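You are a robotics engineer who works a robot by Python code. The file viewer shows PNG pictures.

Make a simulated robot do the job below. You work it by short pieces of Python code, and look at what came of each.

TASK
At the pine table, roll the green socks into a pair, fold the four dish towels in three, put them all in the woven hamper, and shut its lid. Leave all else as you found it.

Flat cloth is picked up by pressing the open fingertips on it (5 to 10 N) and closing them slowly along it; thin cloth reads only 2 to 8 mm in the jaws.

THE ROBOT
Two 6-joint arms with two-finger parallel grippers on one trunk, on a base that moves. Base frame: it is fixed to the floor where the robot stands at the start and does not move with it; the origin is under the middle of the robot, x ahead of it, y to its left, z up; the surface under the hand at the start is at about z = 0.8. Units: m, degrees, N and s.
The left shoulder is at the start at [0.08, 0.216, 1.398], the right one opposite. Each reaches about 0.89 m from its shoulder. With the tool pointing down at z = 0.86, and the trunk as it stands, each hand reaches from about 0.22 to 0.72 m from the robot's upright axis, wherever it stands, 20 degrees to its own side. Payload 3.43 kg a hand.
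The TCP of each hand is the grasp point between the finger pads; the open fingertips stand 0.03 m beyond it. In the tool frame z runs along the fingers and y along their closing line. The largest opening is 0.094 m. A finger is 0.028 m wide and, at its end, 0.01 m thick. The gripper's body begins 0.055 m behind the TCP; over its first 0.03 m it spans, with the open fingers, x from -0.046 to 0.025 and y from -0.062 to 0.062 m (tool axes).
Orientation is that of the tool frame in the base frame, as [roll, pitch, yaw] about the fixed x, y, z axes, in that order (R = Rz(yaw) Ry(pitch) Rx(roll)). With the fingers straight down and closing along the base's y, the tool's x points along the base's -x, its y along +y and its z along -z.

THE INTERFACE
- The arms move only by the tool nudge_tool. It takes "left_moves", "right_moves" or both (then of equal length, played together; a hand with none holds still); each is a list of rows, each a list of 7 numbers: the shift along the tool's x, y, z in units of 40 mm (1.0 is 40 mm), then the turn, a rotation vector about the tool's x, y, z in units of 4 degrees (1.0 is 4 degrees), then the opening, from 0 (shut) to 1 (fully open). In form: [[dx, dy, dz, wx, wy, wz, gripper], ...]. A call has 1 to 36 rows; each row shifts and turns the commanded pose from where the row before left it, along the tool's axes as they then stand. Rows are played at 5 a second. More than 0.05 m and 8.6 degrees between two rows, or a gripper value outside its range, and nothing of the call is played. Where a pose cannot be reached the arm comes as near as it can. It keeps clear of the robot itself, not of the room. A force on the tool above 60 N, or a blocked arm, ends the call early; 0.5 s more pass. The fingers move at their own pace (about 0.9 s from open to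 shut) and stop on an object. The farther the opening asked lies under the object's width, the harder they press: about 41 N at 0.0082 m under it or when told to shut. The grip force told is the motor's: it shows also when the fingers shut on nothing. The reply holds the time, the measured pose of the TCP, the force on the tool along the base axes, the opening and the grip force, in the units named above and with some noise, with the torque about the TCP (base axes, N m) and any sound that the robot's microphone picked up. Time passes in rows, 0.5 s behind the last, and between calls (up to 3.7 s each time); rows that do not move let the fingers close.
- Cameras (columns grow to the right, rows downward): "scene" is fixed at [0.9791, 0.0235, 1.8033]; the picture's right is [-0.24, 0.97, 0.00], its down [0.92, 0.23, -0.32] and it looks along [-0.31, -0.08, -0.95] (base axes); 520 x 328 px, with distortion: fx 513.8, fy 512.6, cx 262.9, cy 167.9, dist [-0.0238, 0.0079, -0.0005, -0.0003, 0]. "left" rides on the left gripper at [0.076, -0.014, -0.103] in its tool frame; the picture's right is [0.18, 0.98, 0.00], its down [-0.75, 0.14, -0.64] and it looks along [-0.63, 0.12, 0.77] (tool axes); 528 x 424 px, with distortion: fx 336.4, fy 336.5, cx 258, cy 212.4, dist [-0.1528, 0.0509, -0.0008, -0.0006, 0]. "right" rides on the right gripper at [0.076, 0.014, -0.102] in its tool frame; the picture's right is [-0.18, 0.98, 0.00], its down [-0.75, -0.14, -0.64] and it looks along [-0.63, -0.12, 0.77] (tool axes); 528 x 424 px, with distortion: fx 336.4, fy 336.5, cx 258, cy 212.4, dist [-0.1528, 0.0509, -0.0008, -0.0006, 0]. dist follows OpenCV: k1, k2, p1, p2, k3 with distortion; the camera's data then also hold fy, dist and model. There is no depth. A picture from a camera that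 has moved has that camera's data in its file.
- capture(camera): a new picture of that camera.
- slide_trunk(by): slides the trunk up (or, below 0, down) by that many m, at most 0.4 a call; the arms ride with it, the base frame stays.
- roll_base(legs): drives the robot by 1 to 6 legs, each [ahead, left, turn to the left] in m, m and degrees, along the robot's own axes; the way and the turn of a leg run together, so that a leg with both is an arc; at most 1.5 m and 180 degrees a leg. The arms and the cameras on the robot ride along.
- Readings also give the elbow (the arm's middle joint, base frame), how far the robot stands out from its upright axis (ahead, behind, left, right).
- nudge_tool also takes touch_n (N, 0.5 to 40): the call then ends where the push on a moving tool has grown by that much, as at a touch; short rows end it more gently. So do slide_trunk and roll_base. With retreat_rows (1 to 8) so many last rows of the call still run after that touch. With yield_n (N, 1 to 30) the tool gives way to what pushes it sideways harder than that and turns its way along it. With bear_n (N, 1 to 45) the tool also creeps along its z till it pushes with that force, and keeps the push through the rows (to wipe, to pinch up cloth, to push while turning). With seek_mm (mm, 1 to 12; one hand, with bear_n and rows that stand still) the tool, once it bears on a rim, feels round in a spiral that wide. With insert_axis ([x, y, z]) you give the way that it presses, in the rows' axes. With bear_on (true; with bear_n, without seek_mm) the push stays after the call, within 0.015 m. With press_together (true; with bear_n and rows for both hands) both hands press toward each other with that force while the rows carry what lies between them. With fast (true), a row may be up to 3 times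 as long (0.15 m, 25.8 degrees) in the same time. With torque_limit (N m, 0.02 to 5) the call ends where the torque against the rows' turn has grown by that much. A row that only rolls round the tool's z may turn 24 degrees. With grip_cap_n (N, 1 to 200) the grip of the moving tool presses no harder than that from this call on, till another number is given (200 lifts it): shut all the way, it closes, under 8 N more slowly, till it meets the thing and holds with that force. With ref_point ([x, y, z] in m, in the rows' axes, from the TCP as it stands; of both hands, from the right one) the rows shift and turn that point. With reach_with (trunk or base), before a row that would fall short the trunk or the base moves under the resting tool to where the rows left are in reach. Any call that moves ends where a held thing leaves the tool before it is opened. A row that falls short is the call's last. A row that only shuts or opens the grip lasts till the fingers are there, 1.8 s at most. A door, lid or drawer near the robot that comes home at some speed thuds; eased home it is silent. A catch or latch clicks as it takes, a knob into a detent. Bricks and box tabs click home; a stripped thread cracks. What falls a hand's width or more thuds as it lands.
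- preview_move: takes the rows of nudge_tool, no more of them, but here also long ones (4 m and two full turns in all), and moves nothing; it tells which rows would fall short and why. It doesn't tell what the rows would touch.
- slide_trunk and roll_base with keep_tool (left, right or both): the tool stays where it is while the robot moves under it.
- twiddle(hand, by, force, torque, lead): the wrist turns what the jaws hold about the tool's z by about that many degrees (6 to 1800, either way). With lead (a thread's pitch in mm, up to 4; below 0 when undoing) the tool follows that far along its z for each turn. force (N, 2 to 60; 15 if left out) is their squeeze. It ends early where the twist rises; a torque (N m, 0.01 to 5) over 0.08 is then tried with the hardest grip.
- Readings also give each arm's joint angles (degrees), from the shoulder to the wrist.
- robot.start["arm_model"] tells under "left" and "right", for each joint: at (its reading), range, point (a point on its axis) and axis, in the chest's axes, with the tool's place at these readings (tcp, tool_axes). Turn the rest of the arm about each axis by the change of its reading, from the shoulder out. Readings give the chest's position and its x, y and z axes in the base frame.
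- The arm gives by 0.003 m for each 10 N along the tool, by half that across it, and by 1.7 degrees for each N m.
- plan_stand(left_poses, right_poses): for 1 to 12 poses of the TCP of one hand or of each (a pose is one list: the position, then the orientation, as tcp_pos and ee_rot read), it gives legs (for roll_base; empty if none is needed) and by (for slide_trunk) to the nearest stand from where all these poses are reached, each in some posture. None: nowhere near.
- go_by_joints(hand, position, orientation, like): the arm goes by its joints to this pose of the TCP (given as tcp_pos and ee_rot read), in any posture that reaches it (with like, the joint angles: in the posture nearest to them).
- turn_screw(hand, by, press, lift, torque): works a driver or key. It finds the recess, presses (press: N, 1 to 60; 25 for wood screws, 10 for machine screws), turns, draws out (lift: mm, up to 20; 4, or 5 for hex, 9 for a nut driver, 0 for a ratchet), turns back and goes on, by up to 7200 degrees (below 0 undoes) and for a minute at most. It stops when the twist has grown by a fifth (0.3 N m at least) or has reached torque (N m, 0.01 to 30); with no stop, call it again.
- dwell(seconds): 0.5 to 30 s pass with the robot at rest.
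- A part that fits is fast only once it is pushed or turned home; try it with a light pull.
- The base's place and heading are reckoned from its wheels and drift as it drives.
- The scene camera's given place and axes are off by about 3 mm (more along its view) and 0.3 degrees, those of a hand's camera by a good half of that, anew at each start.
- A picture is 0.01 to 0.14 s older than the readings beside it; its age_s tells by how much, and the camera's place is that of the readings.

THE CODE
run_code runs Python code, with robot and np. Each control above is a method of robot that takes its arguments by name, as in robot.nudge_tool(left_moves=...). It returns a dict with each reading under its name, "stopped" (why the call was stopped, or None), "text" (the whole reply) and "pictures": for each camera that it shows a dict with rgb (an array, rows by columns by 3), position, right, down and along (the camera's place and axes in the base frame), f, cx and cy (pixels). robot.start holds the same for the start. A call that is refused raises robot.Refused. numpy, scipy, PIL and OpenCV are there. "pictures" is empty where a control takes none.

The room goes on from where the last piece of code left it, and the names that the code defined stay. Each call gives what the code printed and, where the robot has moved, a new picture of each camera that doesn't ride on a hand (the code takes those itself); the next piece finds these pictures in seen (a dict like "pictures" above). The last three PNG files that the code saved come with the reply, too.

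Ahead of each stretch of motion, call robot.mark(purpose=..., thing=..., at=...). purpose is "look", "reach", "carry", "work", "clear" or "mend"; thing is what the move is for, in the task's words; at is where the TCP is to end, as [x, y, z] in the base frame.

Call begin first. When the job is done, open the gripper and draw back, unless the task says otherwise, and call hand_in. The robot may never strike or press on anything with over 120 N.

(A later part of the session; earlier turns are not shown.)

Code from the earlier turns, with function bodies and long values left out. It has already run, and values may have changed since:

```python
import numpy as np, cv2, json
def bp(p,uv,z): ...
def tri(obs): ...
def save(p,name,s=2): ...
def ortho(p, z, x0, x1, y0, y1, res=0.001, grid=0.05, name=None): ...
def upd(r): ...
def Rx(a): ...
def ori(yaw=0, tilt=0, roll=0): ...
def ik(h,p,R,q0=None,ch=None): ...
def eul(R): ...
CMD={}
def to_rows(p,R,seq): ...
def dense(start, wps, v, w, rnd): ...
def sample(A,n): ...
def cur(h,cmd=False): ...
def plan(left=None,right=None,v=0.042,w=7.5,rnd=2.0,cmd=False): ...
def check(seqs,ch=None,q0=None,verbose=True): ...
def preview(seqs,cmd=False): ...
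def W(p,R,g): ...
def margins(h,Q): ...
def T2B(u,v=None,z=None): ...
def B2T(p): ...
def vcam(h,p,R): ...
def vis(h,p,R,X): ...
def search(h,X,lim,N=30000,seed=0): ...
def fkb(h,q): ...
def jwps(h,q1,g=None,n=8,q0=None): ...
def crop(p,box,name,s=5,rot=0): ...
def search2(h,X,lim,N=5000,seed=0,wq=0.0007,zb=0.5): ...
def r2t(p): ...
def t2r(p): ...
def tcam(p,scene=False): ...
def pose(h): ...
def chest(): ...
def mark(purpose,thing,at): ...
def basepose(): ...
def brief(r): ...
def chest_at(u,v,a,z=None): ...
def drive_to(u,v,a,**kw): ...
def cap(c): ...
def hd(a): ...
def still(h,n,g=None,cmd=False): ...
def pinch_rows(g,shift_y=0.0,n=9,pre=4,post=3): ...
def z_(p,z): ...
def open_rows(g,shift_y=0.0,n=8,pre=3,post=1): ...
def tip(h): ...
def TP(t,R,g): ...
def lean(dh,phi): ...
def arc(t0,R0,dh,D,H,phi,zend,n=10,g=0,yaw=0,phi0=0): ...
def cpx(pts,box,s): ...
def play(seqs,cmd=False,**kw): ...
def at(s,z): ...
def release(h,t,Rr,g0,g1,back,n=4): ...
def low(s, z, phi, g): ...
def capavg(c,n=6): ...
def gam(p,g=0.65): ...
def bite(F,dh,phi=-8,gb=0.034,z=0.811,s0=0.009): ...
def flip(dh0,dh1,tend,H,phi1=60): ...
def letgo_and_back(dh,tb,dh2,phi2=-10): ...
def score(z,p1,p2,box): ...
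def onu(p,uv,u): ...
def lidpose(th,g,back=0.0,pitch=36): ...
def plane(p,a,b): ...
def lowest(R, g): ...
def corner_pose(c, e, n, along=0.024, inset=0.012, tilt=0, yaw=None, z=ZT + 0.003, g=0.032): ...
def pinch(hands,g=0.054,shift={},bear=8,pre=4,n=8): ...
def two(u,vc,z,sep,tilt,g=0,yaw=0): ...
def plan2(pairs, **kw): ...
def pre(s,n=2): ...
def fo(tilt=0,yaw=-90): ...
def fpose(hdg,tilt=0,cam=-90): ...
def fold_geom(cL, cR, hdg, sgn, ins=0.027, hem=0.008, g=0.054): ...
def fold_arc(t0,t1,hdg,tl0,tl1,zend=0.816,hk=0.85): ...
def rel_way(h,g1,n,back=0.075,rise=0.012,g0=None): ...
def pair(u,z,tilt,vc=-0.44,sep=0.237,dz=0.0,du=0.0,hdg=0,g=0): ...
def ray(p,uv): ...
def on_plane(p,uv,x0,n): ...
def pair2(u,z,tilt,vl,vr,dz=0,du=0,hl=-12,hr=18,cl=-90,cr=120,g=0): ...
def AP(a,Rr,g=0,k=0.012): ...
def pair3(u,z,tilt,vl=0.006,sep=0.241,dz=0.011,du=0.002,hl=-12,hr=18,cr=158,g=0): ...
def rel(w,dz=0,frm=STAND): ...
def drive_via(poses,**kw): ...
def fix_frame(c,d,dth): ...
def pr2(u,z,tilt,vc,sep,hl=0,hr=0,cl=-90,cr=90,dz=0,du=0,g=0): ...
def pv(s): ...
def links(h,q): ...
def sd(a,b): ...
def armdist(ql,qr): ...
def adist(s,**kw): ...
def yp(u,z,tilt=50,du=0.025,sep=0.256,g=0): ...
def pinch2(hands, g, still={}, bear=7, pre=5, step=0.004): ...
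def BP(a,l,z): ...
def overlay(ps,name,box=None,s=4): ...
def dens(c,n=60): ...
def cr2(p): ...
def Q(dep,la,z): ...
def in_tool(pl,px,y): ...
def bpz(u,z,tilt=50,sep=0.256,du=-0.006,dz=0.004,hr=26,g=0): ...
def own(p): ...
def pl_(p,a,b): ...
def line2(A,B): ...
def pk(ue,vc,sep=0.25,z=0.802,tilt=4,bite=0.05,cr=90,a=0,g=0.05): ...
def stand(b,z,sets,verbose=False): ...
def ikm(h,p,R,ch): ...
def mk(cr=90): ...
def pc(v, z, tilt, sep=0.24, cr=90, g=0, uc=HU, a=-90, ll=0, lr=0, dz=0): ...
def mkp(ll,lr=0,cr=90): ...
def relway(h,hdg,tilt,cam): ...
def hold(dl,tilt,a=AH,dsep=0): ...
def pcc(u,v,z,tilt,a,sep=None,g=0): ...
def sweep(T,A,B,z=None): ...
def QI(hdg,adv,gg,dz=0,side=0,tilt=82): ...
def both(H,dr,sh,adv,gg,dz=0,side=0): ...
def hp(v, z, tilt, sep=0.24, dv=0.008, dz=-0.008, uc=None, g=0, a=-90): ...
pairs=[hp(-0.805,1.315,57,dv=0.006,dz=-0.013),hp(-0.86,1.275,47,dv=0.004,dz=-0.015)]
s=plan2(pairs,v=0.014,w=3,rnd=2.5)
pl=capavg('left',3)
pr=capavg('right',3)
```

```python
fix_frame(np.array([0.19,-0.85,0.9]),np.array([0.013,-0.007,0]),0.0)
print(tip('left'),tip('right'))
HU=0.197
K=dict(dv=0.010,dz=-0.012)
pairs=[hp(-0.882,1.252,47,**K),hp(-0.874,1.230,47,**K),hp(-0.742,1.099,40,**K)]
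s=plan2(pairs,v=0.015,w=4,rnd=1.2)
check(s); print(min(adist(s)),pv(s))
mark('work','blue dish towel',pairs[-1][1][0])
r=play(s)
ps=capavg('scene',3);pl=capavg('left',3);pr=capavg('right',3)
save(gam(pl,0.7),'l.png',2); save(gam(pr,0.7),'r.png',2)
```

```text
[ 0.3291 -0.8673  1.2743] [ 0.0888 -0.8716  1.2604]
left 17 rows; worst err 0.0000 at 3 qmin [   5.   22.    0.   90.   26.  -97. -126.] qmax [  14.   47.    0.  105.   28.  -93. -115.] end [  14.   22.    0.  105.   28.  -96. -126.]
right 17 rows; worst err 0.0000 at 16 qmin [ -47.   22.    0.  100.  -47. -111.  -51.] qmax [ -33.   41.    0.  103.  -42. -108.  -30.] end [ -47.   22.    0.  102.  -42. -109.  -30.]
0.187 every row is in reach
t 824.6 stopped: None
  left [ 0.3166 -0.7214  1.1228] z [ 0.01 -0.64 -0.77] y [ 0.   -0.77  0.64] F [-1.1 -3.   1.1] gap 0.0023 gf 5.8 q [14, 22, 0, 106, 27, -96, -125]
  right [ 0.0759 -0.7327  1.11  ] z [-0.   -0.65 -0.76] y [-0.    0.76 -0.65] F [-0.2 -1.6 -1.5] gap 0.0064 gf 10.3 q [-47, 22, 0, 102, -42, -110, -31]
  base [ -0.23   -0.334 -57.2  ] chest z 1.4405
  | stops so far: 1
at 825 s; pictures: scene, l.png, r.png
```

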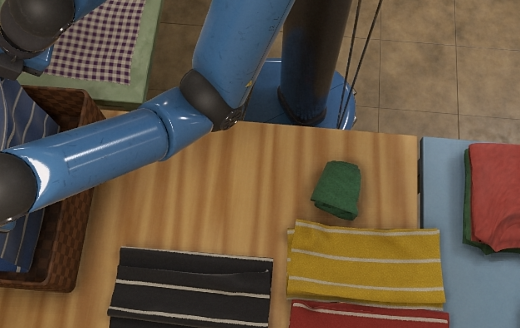

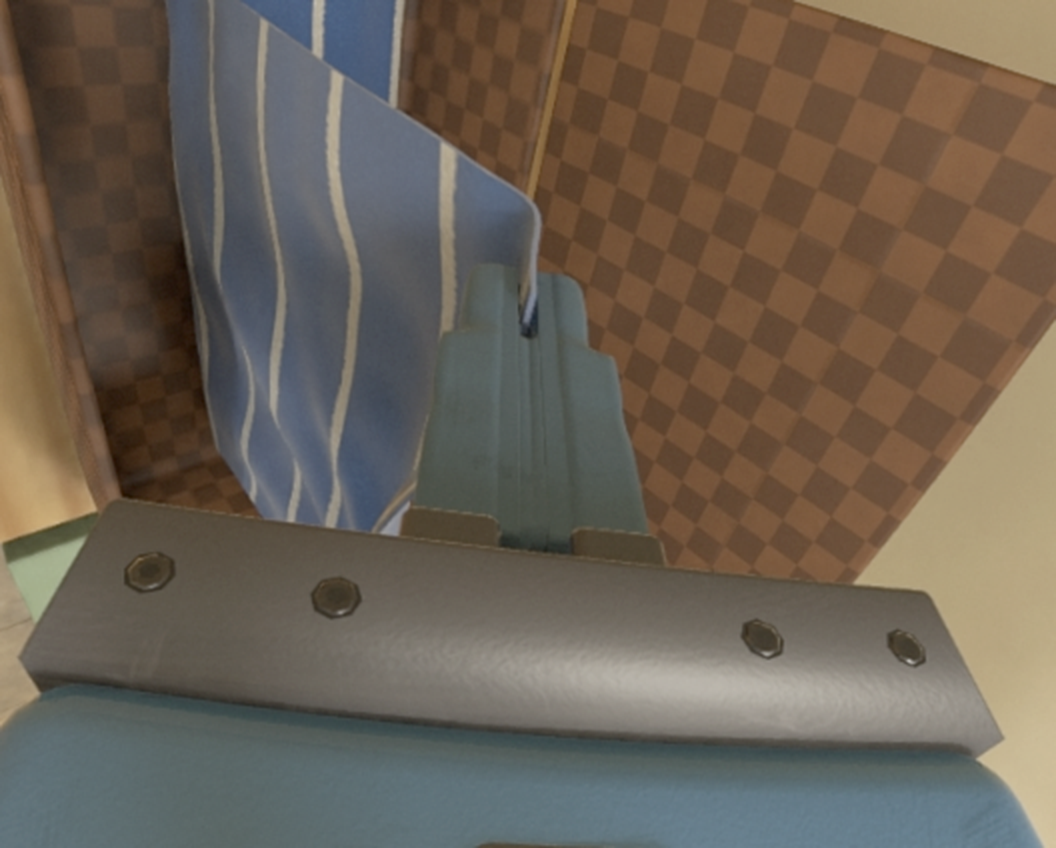

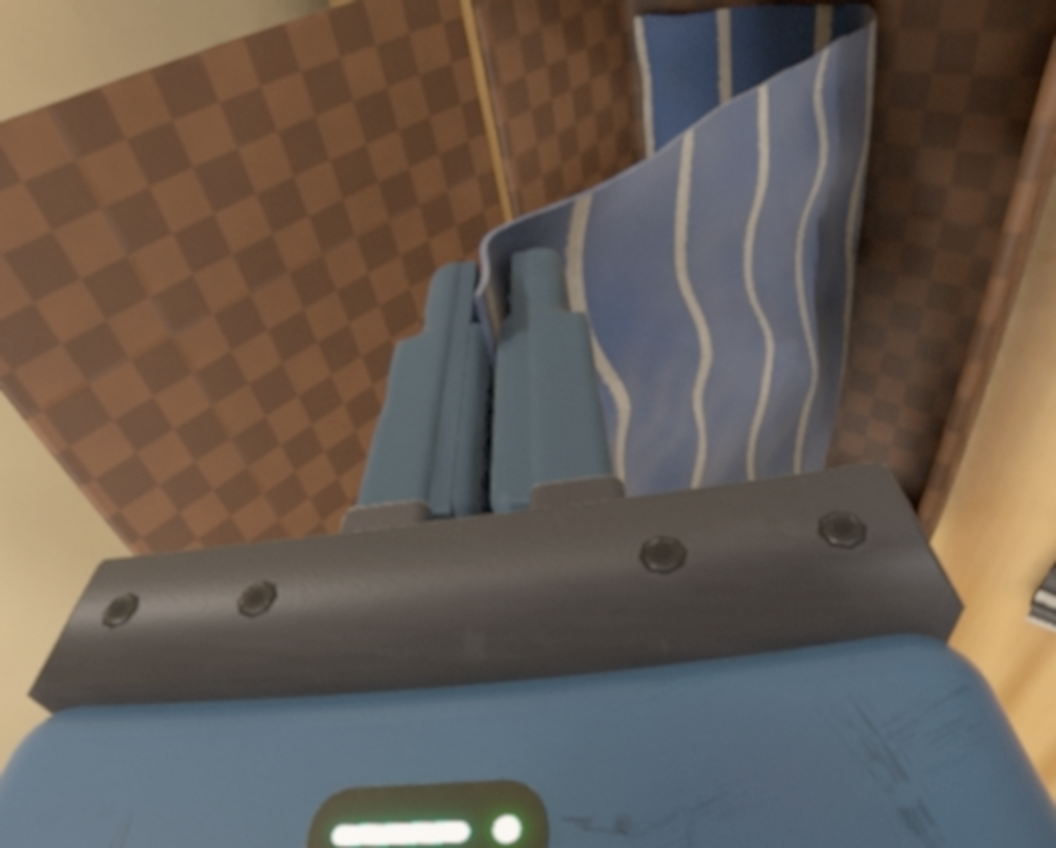

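```python
P=lambda p,pts,z:[bp(p,(x/2,y/2),z)[0].round(3) for x,y in pts]
print('R hem',P(pr,[(635,16),(646,150)],0.812),'stripes',P(pr,[(723,12),(824,8),(872,10)],0.812))
print('L hem',P(pl,[(406,3),(399,103)],0.812),'stripe',P(pl,[(319,3),(317,55)],0.812))
print('L lid-side rim inner/outer',P(pl,[(552,3),(522,185),(568,3),(530,188)],0.927))
print('R lid-side rim inner/outer',P(pr,[(487,3),(522,210),(472,3),(511,215)],0.927))
print('L near rim outer/inner',P(pl,[(2,130),(95,505),(12,3),(117,495)],0.927))
print('R near rim outer/inner',P(pr,[(1054,130),(932,535),(1052,45),(917,500)],0.927))
print('lid lower edge',tri([(pl,(577/2,3/2)),(pr,(505/2,215/2))]))
for z in (0.935,0.94): print(P(pl,[(577,3),(537,195)],z),P(pr,[(460,3),(505,220)],z))
ortho(gam(pl,0.6),0.812,0.0,0.4,-0.93,-0.63,res=0.0005,name='o.png'); ortho(gam(pr,0.6),0.812,0.0,0.4,-0.93,-0.63,res=0.0005,name='o2.png');
```

```text
R hem [array([ 0.065, -0.89 ,  0.812]), array([ 0.145, -0.89 ,  0.812])] stripes [array([ 0.064, -0.835,  0.812]), array([ 0.063, -0.781,  0.812]), array([ 0.065, -0.758,  0.812])]
L hem [array([ 0.335, -0.889,  0.812]), array([ 0.275, -0.891,  0.812])] stripe [array([ 0.332, -0.833,  0.812]), array([ 0.304, -0.833,  0.812])]
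L lid-side rim inner/outer [array([ 0.358, -0.897,  0.927]), array([ 0.264, -0.902,  0.927]), array([ 0.359, -0.908,  0.927]), array([ 0.261, -0.909,  0.927])]
R lid-side rim inner/outer [array([ 0.035, -0.895,  0.927]), array([ 0.138, -0.898,  0.927]), array([ 0.034, -0.904,  0.927]), array([ 0.142, -0.907,  0.927])]
L near rim outer/inner [array([ 0.308, -0.662,  0.927]), array([ 0.13 , -0.659,  0.927]), array([ 0.346, -0.674,  0.927]), array([ 0.132, -0.67 ,  0.927])]
R near rim outer/inner [array([ 0.078, -0.668,  0.927]), array([ 0.268, -0.667,  0.927]), array([ 0.055, -0.674,  0.927]), array([ 0.249, -0.678,  0.927])]
lid lower edge (array([ 0.3214, -1.2322,  0.6119]), [0.0009533364611752657, 0.0009533364611754682])
[array([ 0.361, -0.906,  0.935]), array([ 0.261, -0.908,  0.935])] [array([ 0.032, -0.904,  0.935]), array([ 0.141, -0.904,  0.935])]
[array([ 0.361, -0.901,  0.94 ]), array([ 0.263, -0.902,  0.94 ])] [array([ 0.032, -0.899,  0.94 ]), array([ 0.138, -0.899,  0.94 ])]
at 825 s; pictures: o.png, o2.png
```

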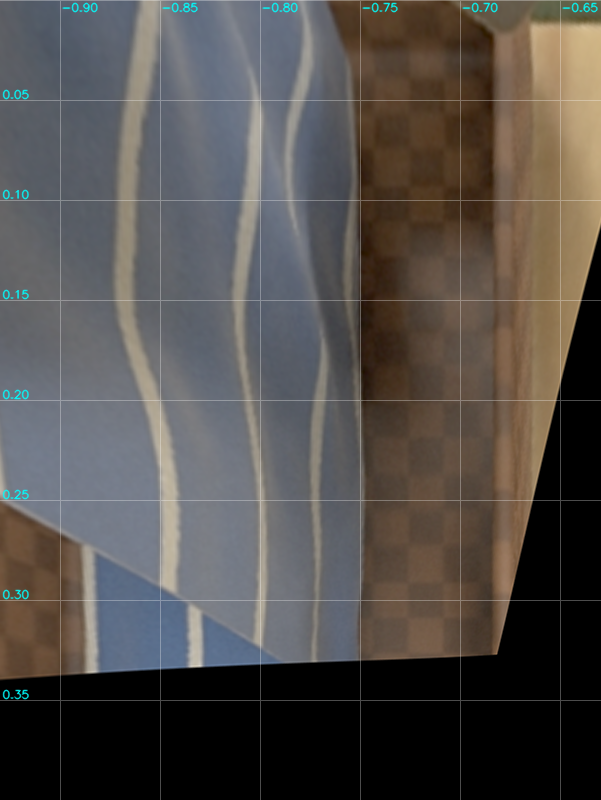

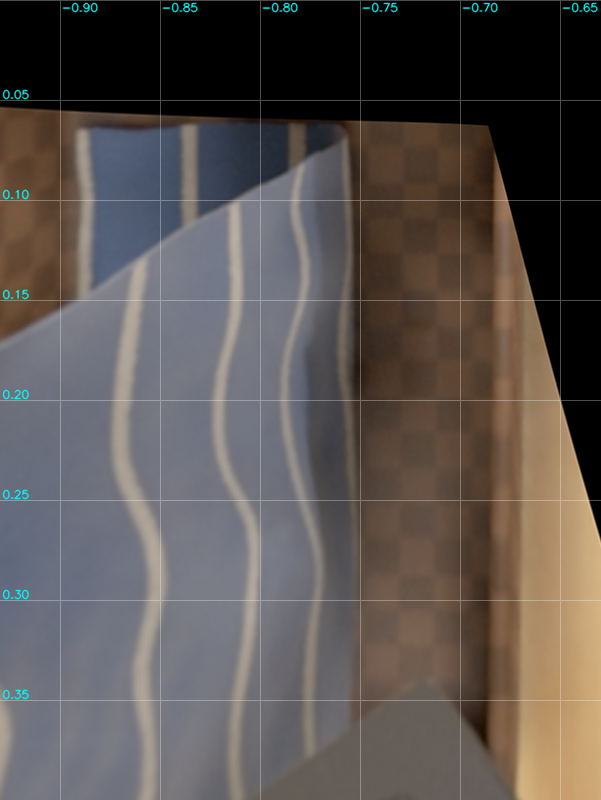

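```python
HU=0.204
pairs=[hp(-0.80,1.035,40,dv=0.006,dz=-0.011),hp(-0.877,0.951,40,dv=0.001,dz=-0.012)]
s=plan2(pairs,v=0.015,w=4,rnd=1.2)
check(s); print(min(adist(s)),pv(s))
r=play(s)
ps=capavg('scene',3);pl=capavg('left',3);pr=capavg('right',3)
save(gam(pl,0.7),'l.png',2); save(gam(pr,0.7),'r.png',2); crop(gam(ps,0.7),(0,40,200,328),'s.png',4)
```

```text
left 15 rows; worst err 0.0000 at 13 qmin [   4.   22.    0.   57.   25.  -95. -134.] qmax [  13.   34.    0.  104.   27.  -60. -126.] end [   4.   34.    0.   57.   26.  -60. -134.]
right 15 rows; worst err 0.0000 at 0 qmin [ -46.   21.    0.   72.  -42. -109.  -30.] qmax [-33.  24.   0. 102. -36. -79. -23.] end [-33.  24.   0.  72. -36. -79. -23.]
0.185 every row is in reach
t 828.7 stopped: None
  left [ 0.3239 -0.8583  0.9742] z [ 0.   -0.64 -0.76] y [-0.   -0.76  0.64] F [ 0.1 -2.5  0.3] gap 0.0023 gf 5.9 q [4, 34, 0, 58, 26, -60, -134]
  right [ 0.0841 -0.8588  0.9611] z [ 0.01 -0.64 -0.76] y [-0.    0.76 -0.64] F [-0.2  0.   0.2] gap 0.0064 gf 10.5 q [-32, 24, 0, 72, -36, -78, -23]
  base [ -0.23   -0.334 -57.2  ] chest z 1.4405
  | stops so far: 1
at 829 s; pictures: scene, l.png, r.png, s.png
```

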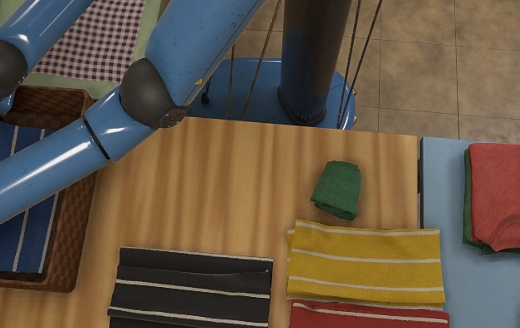

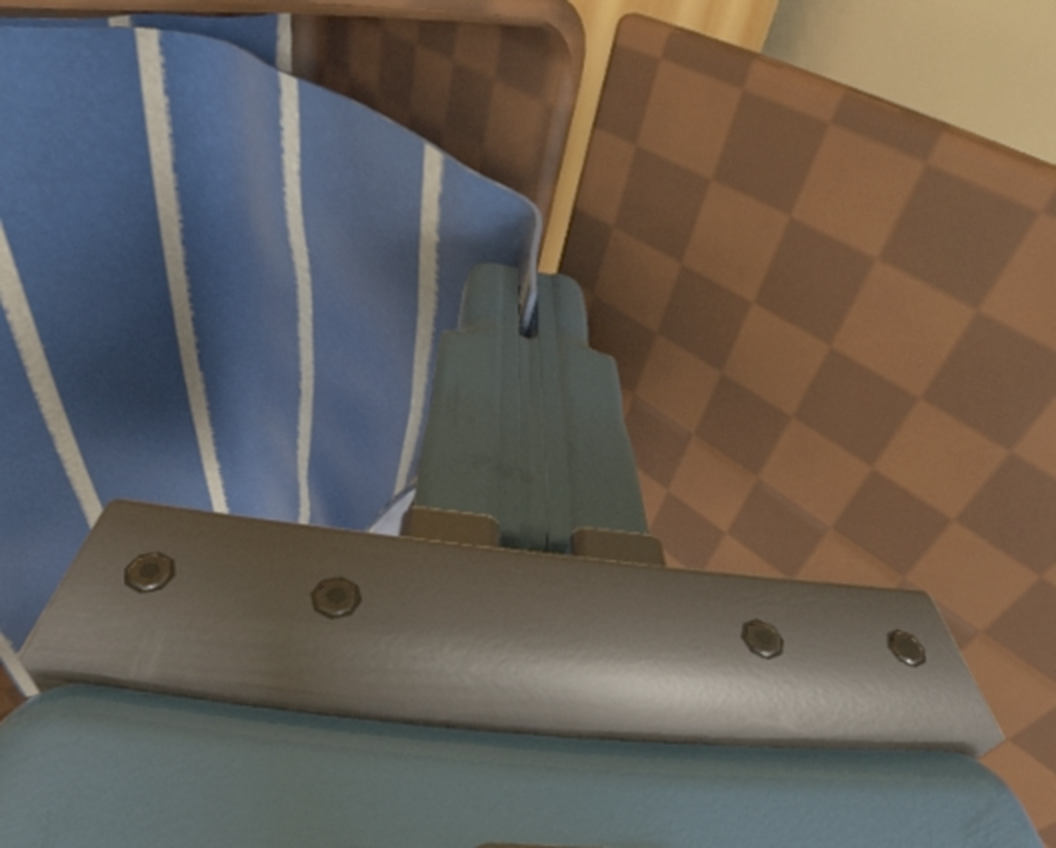

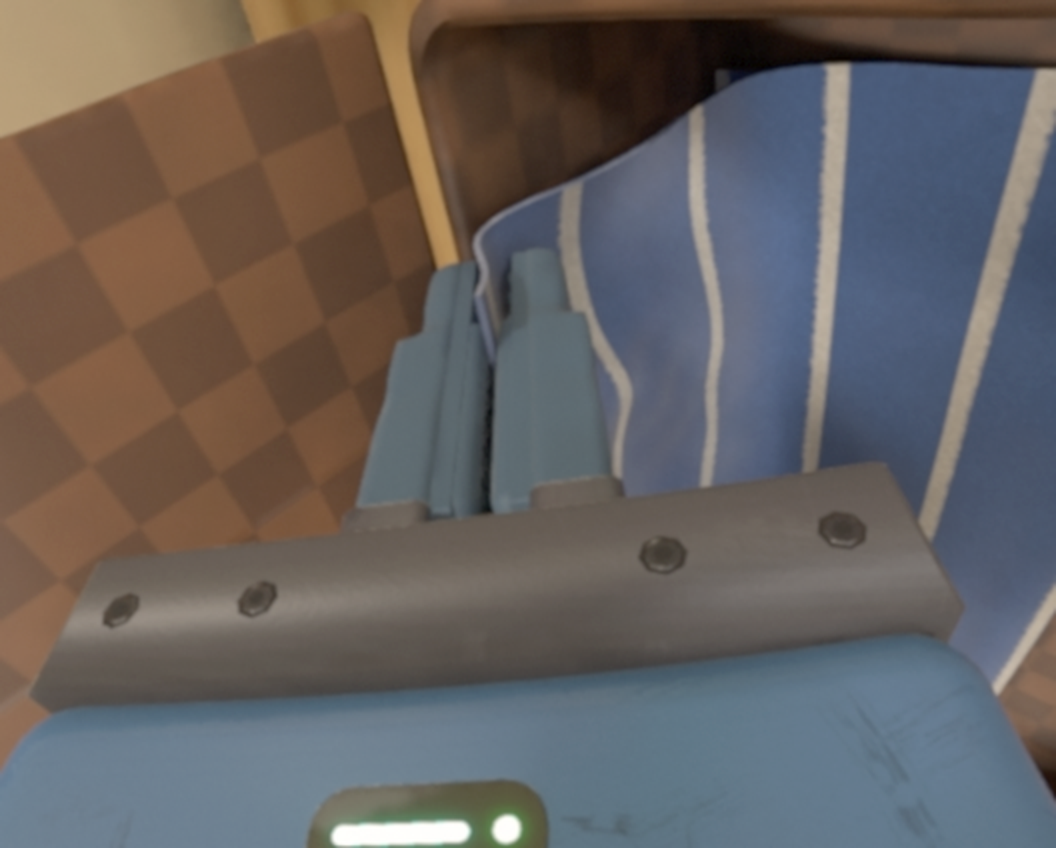

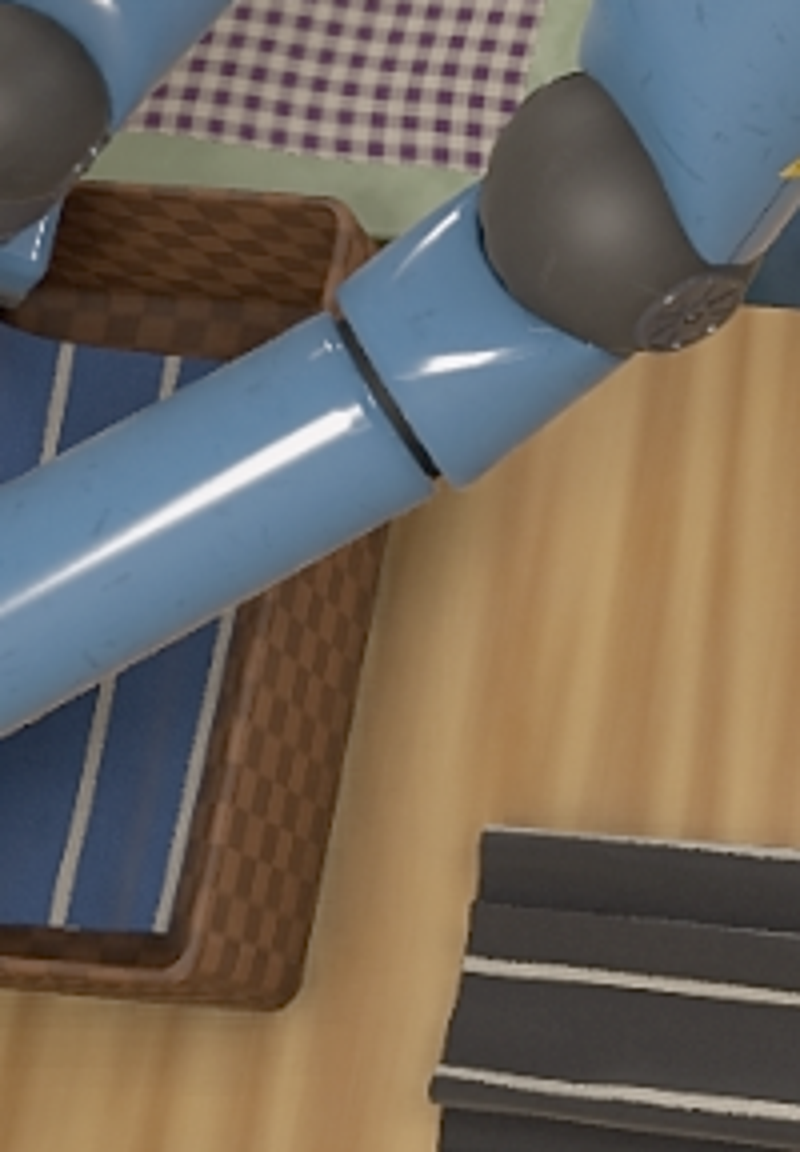

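```python
print('scene',[bp(ps,(x/4,40+y/4),0.818)[0].round(3) for x,y in [(168,930),(58,925),(178,358),(66,345)]])
print('L',P(pl,[(148,30),(180,260),(20,310)],0.816),'R',P(pr,[(837,65),(1045,70),(1030,645)],0.816))
pairs=[hp(-0.874,0.932,38,dv=0.001,dz=-0.011),hp(-0.842,0.888,22,dv=0.006,dz=-0.008),hp(-0.792,0.848,15,dv=0.012,dz=-0.004),hp(-0.765,0.835,13,dv=0.014,dz=-0.002)]
s=plan2(pairs,v=0.013,w=4,rnd=1.2)
check(s); print(min(adist(s)),pv(s))
def body_pts(p,R,g=0.0):
    w=max(0.05,g/2+0.015)
    B=[[x,y,z] for x in np.linspace(-0.026,0.025,3) for y in np.linspace(-w,w,5) for z in np.linspace(-0.055,-0.115,9)]
    B+=[[-0.046,y,z] for y in (-0.018,0.018) for z in np.linspace(-0.06,-0.12,5)]
    B+=[[x,y,z] for x in (-0.014,0.014) for y in (-g/2-0.013,g/2+0.013) for z in np.linspace(0.03,-0.055,9)]
    B+=[[x,y,z] for x,z in [(0.087,-0.093),(0.106,-0.116),(0.065,-0.113)] for y in (-0.033,0,0.033)]
    return p+np.array(B)@R.T
HB=dict(u0=0.019,u1=0.377,v0=-0.897,v1=-0.673,z=0.928)
def hclear(P_):
    u,v,z=P_.T; H=HB
    din=np.minimum(np.minimum(u-H['u0'],H['u1']-u),np.minimum(v-H['v0'],H['v1']-v))
    dxy=np.where(din>0,din,np.maximum(-din-0.008,0))
    d=np.hypot(dxy,np.maximum(z-H['z'],0))
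    lid=np.where((z>0.93)&(z<1.185)&(u>0.0)&(u<0.39),v-(-0.901-(z-0.937)*0.12),1)
    return float(min(d.min(),lid.min()))
def clr(s): return {h:round(min(hclear(body_pts(p,R,g*0.094)) for p,R,g in v),3) for h,v in s.items()}
print(clr(s))
```

```text
scene [array([ 0.352, -0.725,  0.818]), array([ 0.354, -0.778,  0.818]), array([ 0.061, -0.785,  0.818]), array([ 0.059, -0.846,  0.818])]
L [array([ 0.354, -0.841,  0.816]), array([ 0.277, -0.843,  0.816]), array([ 0.271, -0.789,  0.816])] R [array([ 0.062, -0.85 ,  0.816]), array([ 0.061, -0.797,  0.816]), array([ 0.28 , -0.739,  0.816])]
left 14 rows; worst err 0.0000 at 9 qmin [   3.   34.    0.   40.    9.  -68. -134.] qmax [   5.   41.    0.   56.   26.  -59. -129.] end [   5.   35.    0.   44.    9.  -68. -130.]
right 14 rows; worst err 0.0000 at 5 qmin [-33.  24.   0.  60. -36. -80. -26.] qmax [-29.  27.   0.  71. -12. -78. -22.] end [-33.  25.   0.  60. -12. -80. -23.]
0.195 every row is in reach
{'left': 0.016, 'right': 0.012}
at 829 s; pictures: scene
```

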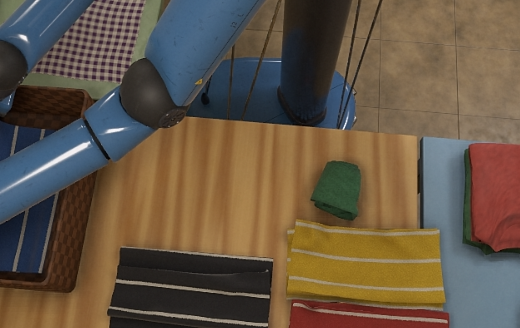

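```python
r=play(s)
ps=capavg('scene',3);pl=capavg('left',3);pr=capavg('right',3)
save(gam(pl,0.65),'l.png',2); save(gam(pr,0.65),'r.png',2); overlay(ps,'s.png',(0,40,200,328))
```

```text
t 832.2 stopped: None
  left [ 0.3241 -0.7581  0.8641] z [-0.01 -0.22 -0.97] y [-0.   -0.97  0.22] F [-1.  -2.8 -0.1] gap 0.0023 gf 5.7 q [5, 35, 0, 44, 9, -69, -130]
  right [ 0.0843 -0.7715  0.8625] z [-0.   -0.22 -0.97] y [ 0.    0.97 -0.22] F [-0.8 -0.4  0.6] gap 0.0064 gf 10.3 q [-33, 25, 0, 60, -12, -80, -23]
  base [ -0.23   -0.334 -57.2  ] chest z 1.4405
  | stops so far: 1
at 832 s; pictures: scene, l.png, r.png, s.png
```

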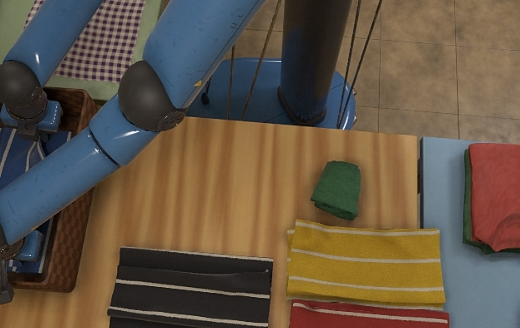

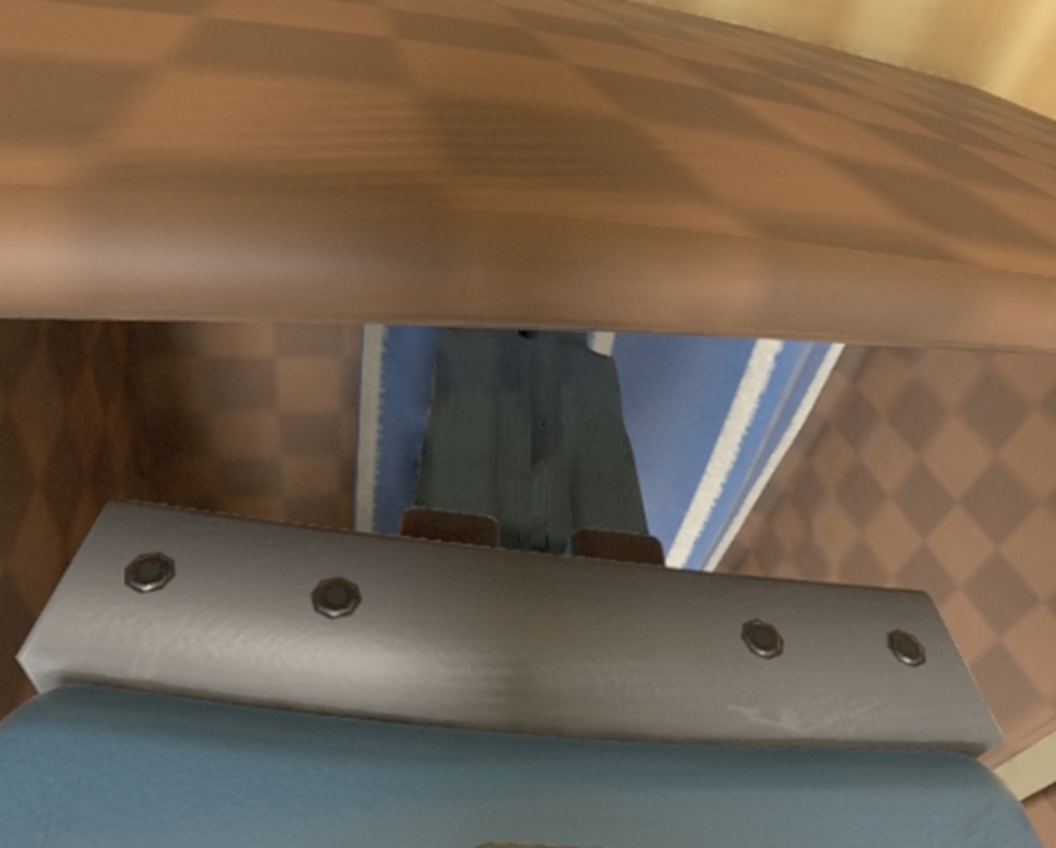

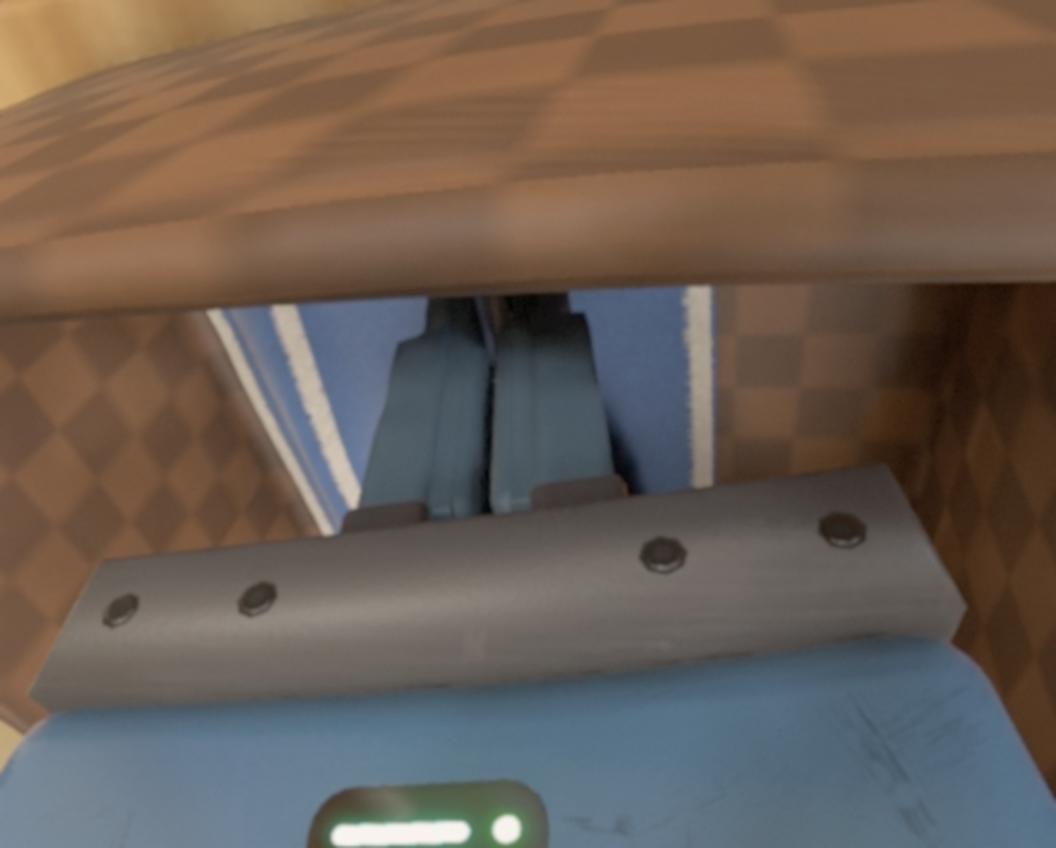

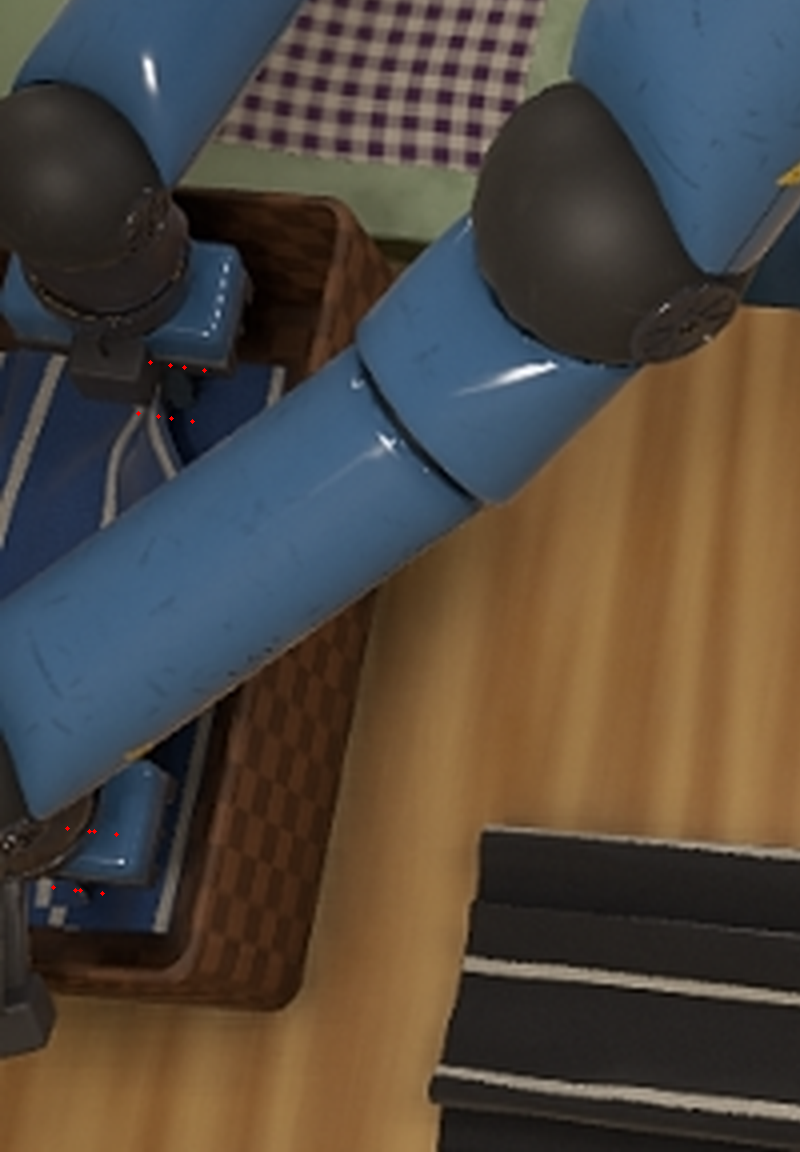

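```python
G=0.024/0.094
pairs=[hp(-0.758,0.835,10,dv=0.014,dz=-0.001,g=G*0.8),hp(-0.745,0.833,2,dv=0.008,dz=0,g=G),hp(-0.729,0.836,-6,dv=0.002,dz=0,g=G),hp(-0.735,0.88,-3,dv=0,dz=0,g=G),hp(-0.74,0.985,18,dv=0,dz=0,g=0.035/0.094)]
s1=plan2(pairs[:3],v=0.007,w=3,rnd=1.0)
s1={h:[(*cur(h)[:2],0.14),(*cur(h)[:2],0.17)]+[(p,R,max(g,0.18)) for p,R,g in s1[h]] for h in s1}
check(s1); print(min(adist(s1)),pv(s1),clr(s1))
mark('clear','blue dish towel',pairs[-1][1][0])
r=play(s1)
s=plan2(pairs[3:],v=0.028,w=5,rnd=1.2); check(s); print(clr(s))
r=play(s)
ps=capavg('scene',3);pl=capavg('left',3);pr=capavg('right',3)
save(gam(pl,0.65),'l.png',2); save(gam(pr,0.65),'r.png',2)
```

```text
left 10 rows; worst err 0.0000 at 0 qmin [   2.   35.    0.   18.   -4.  -73. -131.] qmax [   5.   49.    0.   43.    9.  -68. -124.] end [   2.   49.    0.   18.   -4.  -72. -124.]
right 10 rows; worst err 0.0000 at 0 qmin [-33.  25.   0.  57. -12. -88. -28.] qmax [-30.  27.   0.  60.   5. -80. -23.] end [-30.  27.   0.  57.   5. -88. -28.]
0.203 every row is in reach {'left': 0.015, 'right': 0.017}
t 835.1 stopped: None
  left [ 0.3239 -0.7323  0.8664] z [ 0.01  0.11 -0.99] y [ 0.   -0.99 -0.11] F [ 0.  -1.9  0.6] gap 0.0232 gf 0.1 q [2, 47, 0, 22, -4, -73, -124]
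  right [ 0.084  -0.7346  0.8667] z [-0.    0.1  -0.99] y [-0.    0.99  0.1 ] F [-2.3 -0.6 -1.5] gap 0.0235 gf 0.1 q [-30, 27, 0, 58, 5, -88, -28]
  base [ -0.23   -0.334 -57.2  ] chest z 1.4405
  | stops so far: 1
left 7 rows; worst err 0.0000 at 1 qmin [   2.   27.    0.   31.   -3.  -96. -128.] qmax [   8.   43.    0.   84.   12.  -79. -124.] end [   8.   27.    0.   84.   12.  -96. -128.]
right 7 rows; worst err 0.0000 at 3 qmin [ -39.   22.    0.   61.  -18. -106.  -28.] qmax [-30.  27.   0.  91.   5. -90. -24.] end [ -39.   22.    0.   91.  -18. -106.  -24.]
{'left': 0.018, 'right': 0.02}
t 837.7 stopped: None
  left [ 0.3243 -0.73    1.0133] z [ 0.   -0.31 -0.95] y [-0.   -0.95  0.31] F [-2.2 -1.6 -3. ] gap 0.0342 gf 0.1 q [8, 26, 0, 84, 12, -96, -128]
  right [ 0.0844 -0.7314  1.0127] z [ 0.   -0.31 -0.95] y [ 0.    0.95 -0.31] F [-0.5 -0.  -2.6] gap 0.0345 gf 0.1 q [-39, 22, 0, 91, -18, -106, -24]
  base [ -0.23   -0.334 -57.2  ] chest z 1.4405
  | stops so far: 1
at 838 s; pictures: scene, l.png, r.png
```

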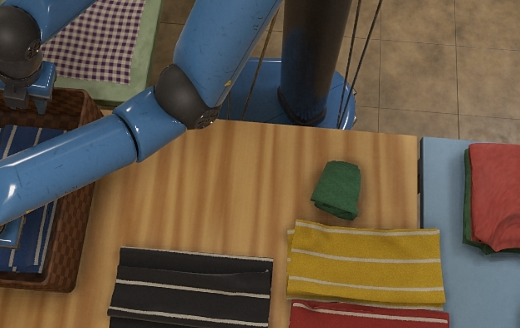

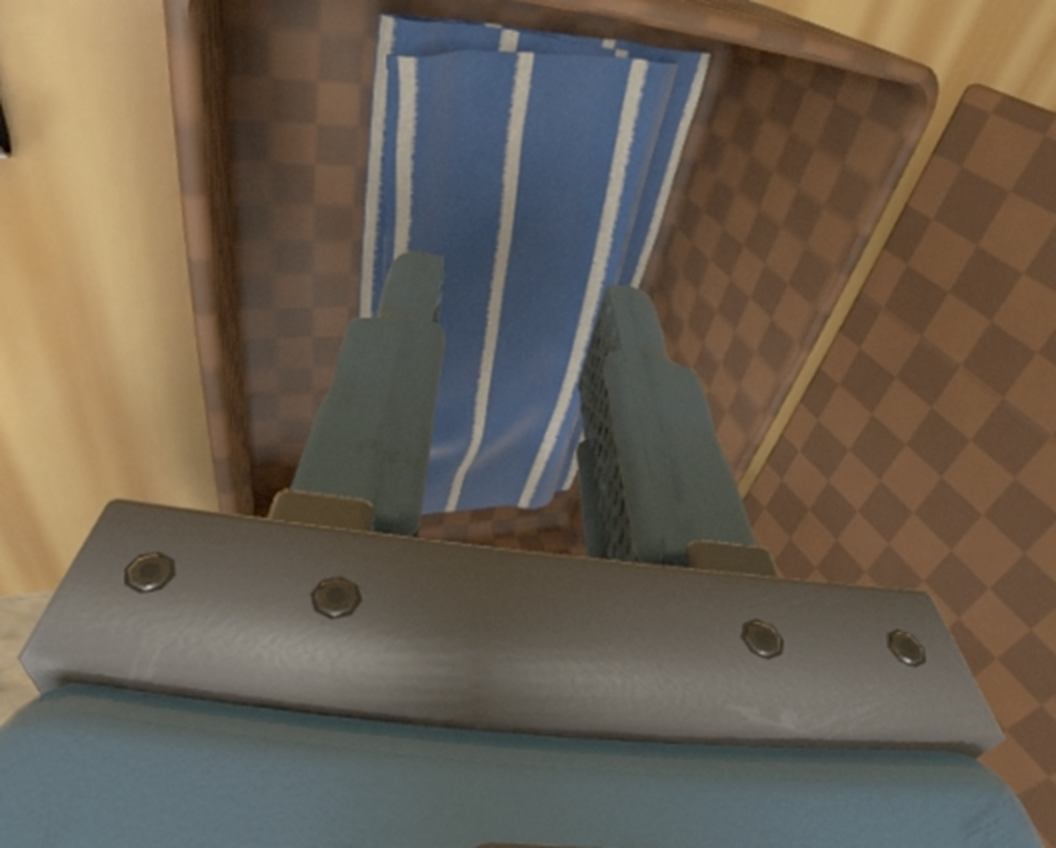

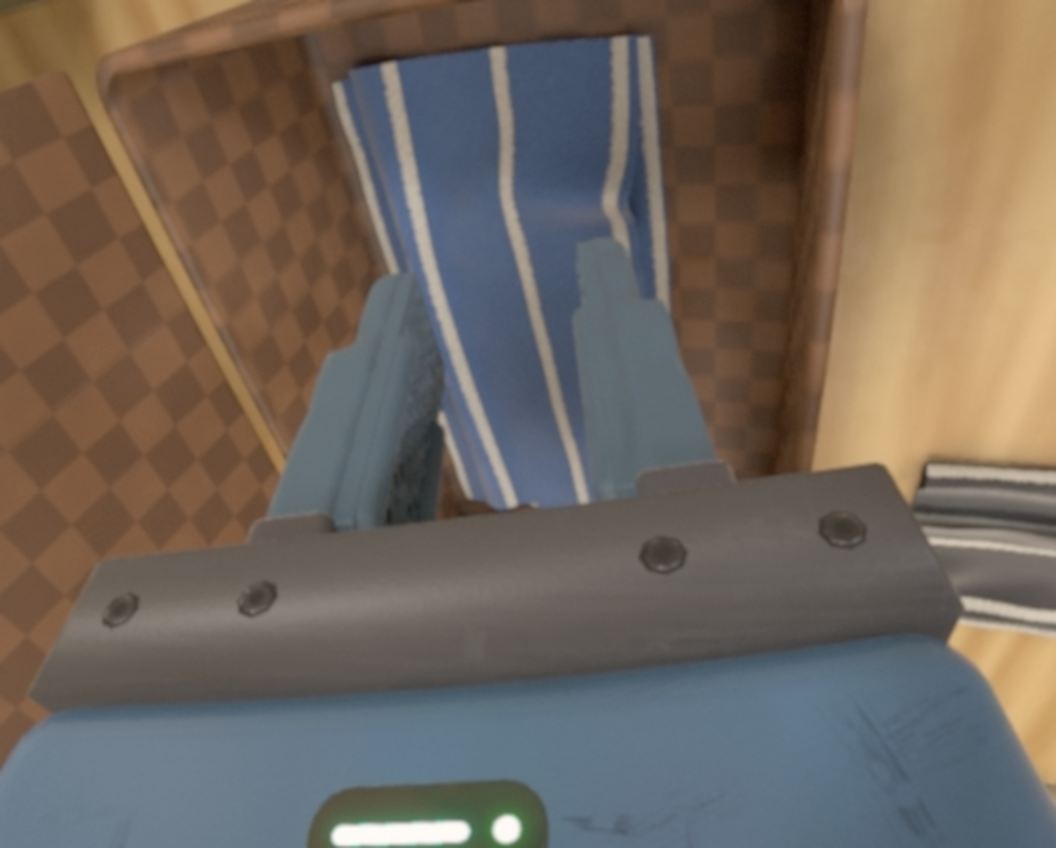

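```python
def pkset(ue,vc): return {'p':[pk(ue,vc,sep=0.243,tilt=3,bite=0.035),pk(ue+0.05,vc,sep=0.243,z=0.97,tilt=20,bite=0.035)]}
for b in [(-0.24,-0.33,-20),(-0.24,-0.33,-28),(-0.23,-0.334,-24)]:
    print(b,stand(b,1.44,pkset(0.283,-0.438),verbose=True))
for b in [(-0.29,-0.22,0),(-0.27,-0.25,5)]:
    print('yellow',b,stand(b,1.44,pkset(0.205,-0.11),verbose=True))
for b,z in [((-0.26,-0.25,12),1.44),((-0.26,-0.25,12),1.34),((-0.27,-0.2,8),1.34)]:
    print('red',b,z,stand(b,z,pkset(0.357,-0.10),verbose=True))
```

```text
p [ -3   9   0  78  -1 -85 -67] [-20  32   0  43   0 -72 -90] 0.243
p [ -4   8   0 107  -8 -97 -68] [-20  26   0  82   0 -88 -90] 0.243
(-0.24, -0.33, -20) [18]
p [  6   4   0  85  -1 -86 -68] [-28  48   0  12   0 -57 -90] 0.243
p [  5   4   0 113  -8 -98 -70] [-28  31   0  73   0 -84 -90] 0.243
(-0.24, -0.33, -28) [-1]
p [  1   5   0  84  -1 -86 -67] [-24  34   0  39   0 -71 -90] 0.243
p [  0   5   0 112  -8 -98 -69] [-24  27   0  80   0 -87 -90] 0.243
(-0.23, -0.334, -24) [17]
p [  2  10   0  77   0 -84 -92] [-26  19   0  65  -1 -81 -64] 0.243
p [  2   9   0 106   1 -95 -92] [-27  17   0  96  -9 -94 -65] 0.243
yellow (-0.29, -0.22, 0) [20]
p [  0  10   0  76   0 -84 -95] [-26  15   0  71  -2 -83 -59] 0.242
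p [  1  10   0 106   2 -95 -95] [-27  13   0 100 -11 -97 -61] 0.242
yellow (-0.27, -0.25, 5) [18]
p [ -8  49   0  12   0 -55 -94] [-12  40   0  29  -1 -66 -65] 0.242
p [ -8  37   0  62   2 -80 -94] [-13  29   0  76  -8 -87 -66] 0.242
red (-0.26, -0.25, 12) 1.44 [-3]
p [ -8  43   0  43   0 -82 -94] [-12  32   0  62  -1 -91 -66] 0.242
p [ -8  41   0  74   2 -95 -94] [ -13   34    0   86   -9 -102  -68] 0.242
red (-0.26, -0.25, 12) 1.34 [13]
p [ -8  41   0  47   0 -84 -90] [-11  34   0  59  -1 -90 -71] 0.243
p [ -8  40   0  76   0 -96 -90] [ -12   35    0   85   -7 -101  -73] 0.243
red (-0.27, -0.2, 8) 1.34 [14]
at 838 s; pictures: none, as the robot has not moved
```

```python
SEP=0.243
B1=(-0.235,-0.33,-57)
for z in (1.37,1.39):
    print(z)
    print('black',stand((-0.27,-0.30,-20),z,pkset(0.283,-0.438),verbose=True))
    print('red',stand((-0.27,-0.2,8),z,pkset(0.357,-0.10),verbose=True))
    print('place',stand(B1,z,{'z':[pcc(0.2,-0.68,1.10,45,-68),pcc(HU,-0.80,1.10,42,-90),pcc(HU,-0.875,0.96,35,-90),pcc(HU,-0.765,0.845,13,-90),pcc(HU,-0.73,0.845,-6,-90),pcc(HU,-0.74,0.97,25,-90)]},verbose=True))
```

```text
1.37
p [ -5  15   0  83  -1 -95 -65] [-17  35   0  51   0 -83 -93] 0.243
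p [  -6   19    0  106   -9 -107  -68] [-17  34   0  81   1 -95 -93] 0.243
black [8]
p [ -8  43   0  37   0 -77 -90] [-11  34   0  52  -1 -84 -71] 0.243
p [ -8  38   0  74   0 -92 -90] [-12  33   0  82  -7 -96 -72] 0.243
red [19]
z [  19   13    0  132   22 -104 -107] [ -49   22    0  118  -40 -108  -54] 0.229
z [  10   34    0   98   27  -97 -121] [ -41   31    0  103  -44 -113  -42] 0.202
z [   3   38    0   66   20  -76 -126] [-31  27   0  85 -31 -94 -34] 0.197
z [   5   33    0   61    8  -84 -128] [-33  23   0  77 -12 -95 -25] 0.192
z [   2   41    0   48   -3  -94 -125] [ -29   27    0   73    5 -102  -27] 0.199
z [  10   27    0   92   17  -99 -127] [ -41   24    0   97  -26 -111  -27] 0.188
place [2]
1.39
p [ -5  15   0  79  -1 -92 -65] [-17  37   0  45   0 -78 -93] 0.243
p [  -6   17    0  104   -9 -104  -67] [-17  33   0  79   1 -92 -93] 0.243
black [11]
p [ -8  46   0  27   0 -70 -90] [-11  35   0  47  -1 -79 -71] 0.243
p [ -8  37   0  71   0 -89 -90] [-12  32   0  80  -7 -94 -72] 0.243
red [21]
z [  19   11    0  131   21 -100 -109] [ -49   20    0  117  -39 -106  -52] 0.227
z [  10   32    0   97   27  -95 -122] [ -41   29    0  102  -44 -111  -39] 0.199
z [   3   38    0   63   21  -73 -127] [-31  27   0  82 -31 -92 -32] 0.197
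z [   5   33    0   57    8  -80 -128] [-33  23   0  74 -12 -92 -24] 0.193
z [   2   42    0   43   -3  -90 -125] [-29  26   0  69   5 -99 -27] 0.201
z [  10   26    0   90   17  -96 -128] [ -41   23    0   95  -25 -108  -26] 0.186
place [4]
at 838 s; pictures: none, as the robot has not moved
```

```python
L,Rr=pk(0.283,-0.438,sep=0.243,tilt=3,bite=0.05,z=0.90)
mark('reach','black dish towel',pk(0.283,-0.438,sep=0.243,tilt=3,bite=0.05)[0][0])
r=drive_to(-0.275,-0.295,-20)
print(tip('left'),tip('right'))
s=plan2([pcc(0.305,-0.445,0.965,10,-22,g=0.045/0.094),(L,Rr)],v=0.03,w=6,rnd=1.5)
check(s); print(min(adist(s)),pv(s),clr(s))
```

```text
t 840.0 stopped: None
  left [ 0.4073 -0.273   1.0129] z [ 0.19 -0.25 -0.95] y [ 0.58 -0.75  0.31] F [-0.6 -1.3  0.4] gap 0.0342 gf 0.1 q [8, 26, 0, 84, 12, -96, -128]
  right [ 0.2175 -0.4194  1.0125] z [ 0.19 -0.24 -0.95] y [-0.58  0.76 -0.31] F [-1.7 -0.  -0.2] gap 0.0345 gf 0.1 q [-39, 22, 0, 91, -18, -106, -24]
  base [ -0.276  -0.294 -19.9  ] chest z 1.4405
  | stops so far: 1
[ 0.413  -0.2805  0.9844] [ 0.2232 -0.4266  0.9839]
left 11 rows; worst err 0.0000 at 5 qmin [  -5.   17.    0.   85.   -1. -101. -126.] qmax [  8.  26.   0.  89.  11. -96. -65.] end [ -5.  17.   0.  85.  -1. -99. -65.]
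right 11 rows; worst err 0.0000 at 6 qmin [ -38.   21.    0.   53.  -17. -106.  -93.] qmax [-16.  37.   0.  91.   0. -87. -27.] end [-16.  37.   0.  53.   0. -87. -93.]
0.192 every row is in reach {'left': 0.309, 'right': 0.086}
at 840 s; pictures: scene
```

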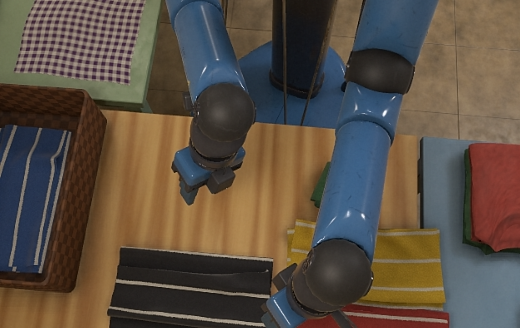

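```python
r=play(s)
r=upd(robot.slide_trunk(by=-0.05)); CMD.clear(); brief(r)
ps=capavg('scene'); pl=capavg('left',5);pr=capavg('right',5)
overlay(ps,'s.png',(60,120,360,328))
save(gam(pl,0.55),'l.png',2); save(gam(pr,0.55),'r.png',2)
```

```text
t 842.9 stopped: None
  left [ 0.302  -0.3159  0.9306] z [ 0.05  0.   -1.  ] y [1.   0.   0.05] F [ 1.2 -1.   1.4] gap 0.0493 gf 0.0 q [-5, 17, 0, 85, -1, -99, -65]
  right [ 0.3016 -0.5585  0.9312] z [ 0.06  0.   -1.  ] y [-1.   -0.   -0.06] F [-1.8 -1.1 -0.8] gap 0.0484 gf 0.1 q [-16, 37, 0, 53, 0, -87, -94]
  base [ -0.276  -0.294 -19.9  ] chest z 1.4405
  | stops so far: 1
t 844.1 stopped: None
  left [ 0.3021 -0.3159  0.8808] z [ 0.05  0.   -1.  ] y [1.   0.   0.05] F [ 0.8 -2.1 -0.2] gap 0.0493 gf 0.0 q [-5, 17, 0, 85, -1, -99, -65]
  right [ 0.3014 -0.5587  0.8814] z [ 0.06 -0.   -1.  ] y [-1.   -0.   -0.06] F [ 0.2 -0.   0.7] gap 0.0484 gf 0.0 q [-16, 37, 0, 53, 0, -87, -94]
  base [ -0.276  -0.294 -19.9  ] chest z 1.3909
  | stops so far: 1
at 844 s; pictures: scene, s.png, l.png, r.png
```

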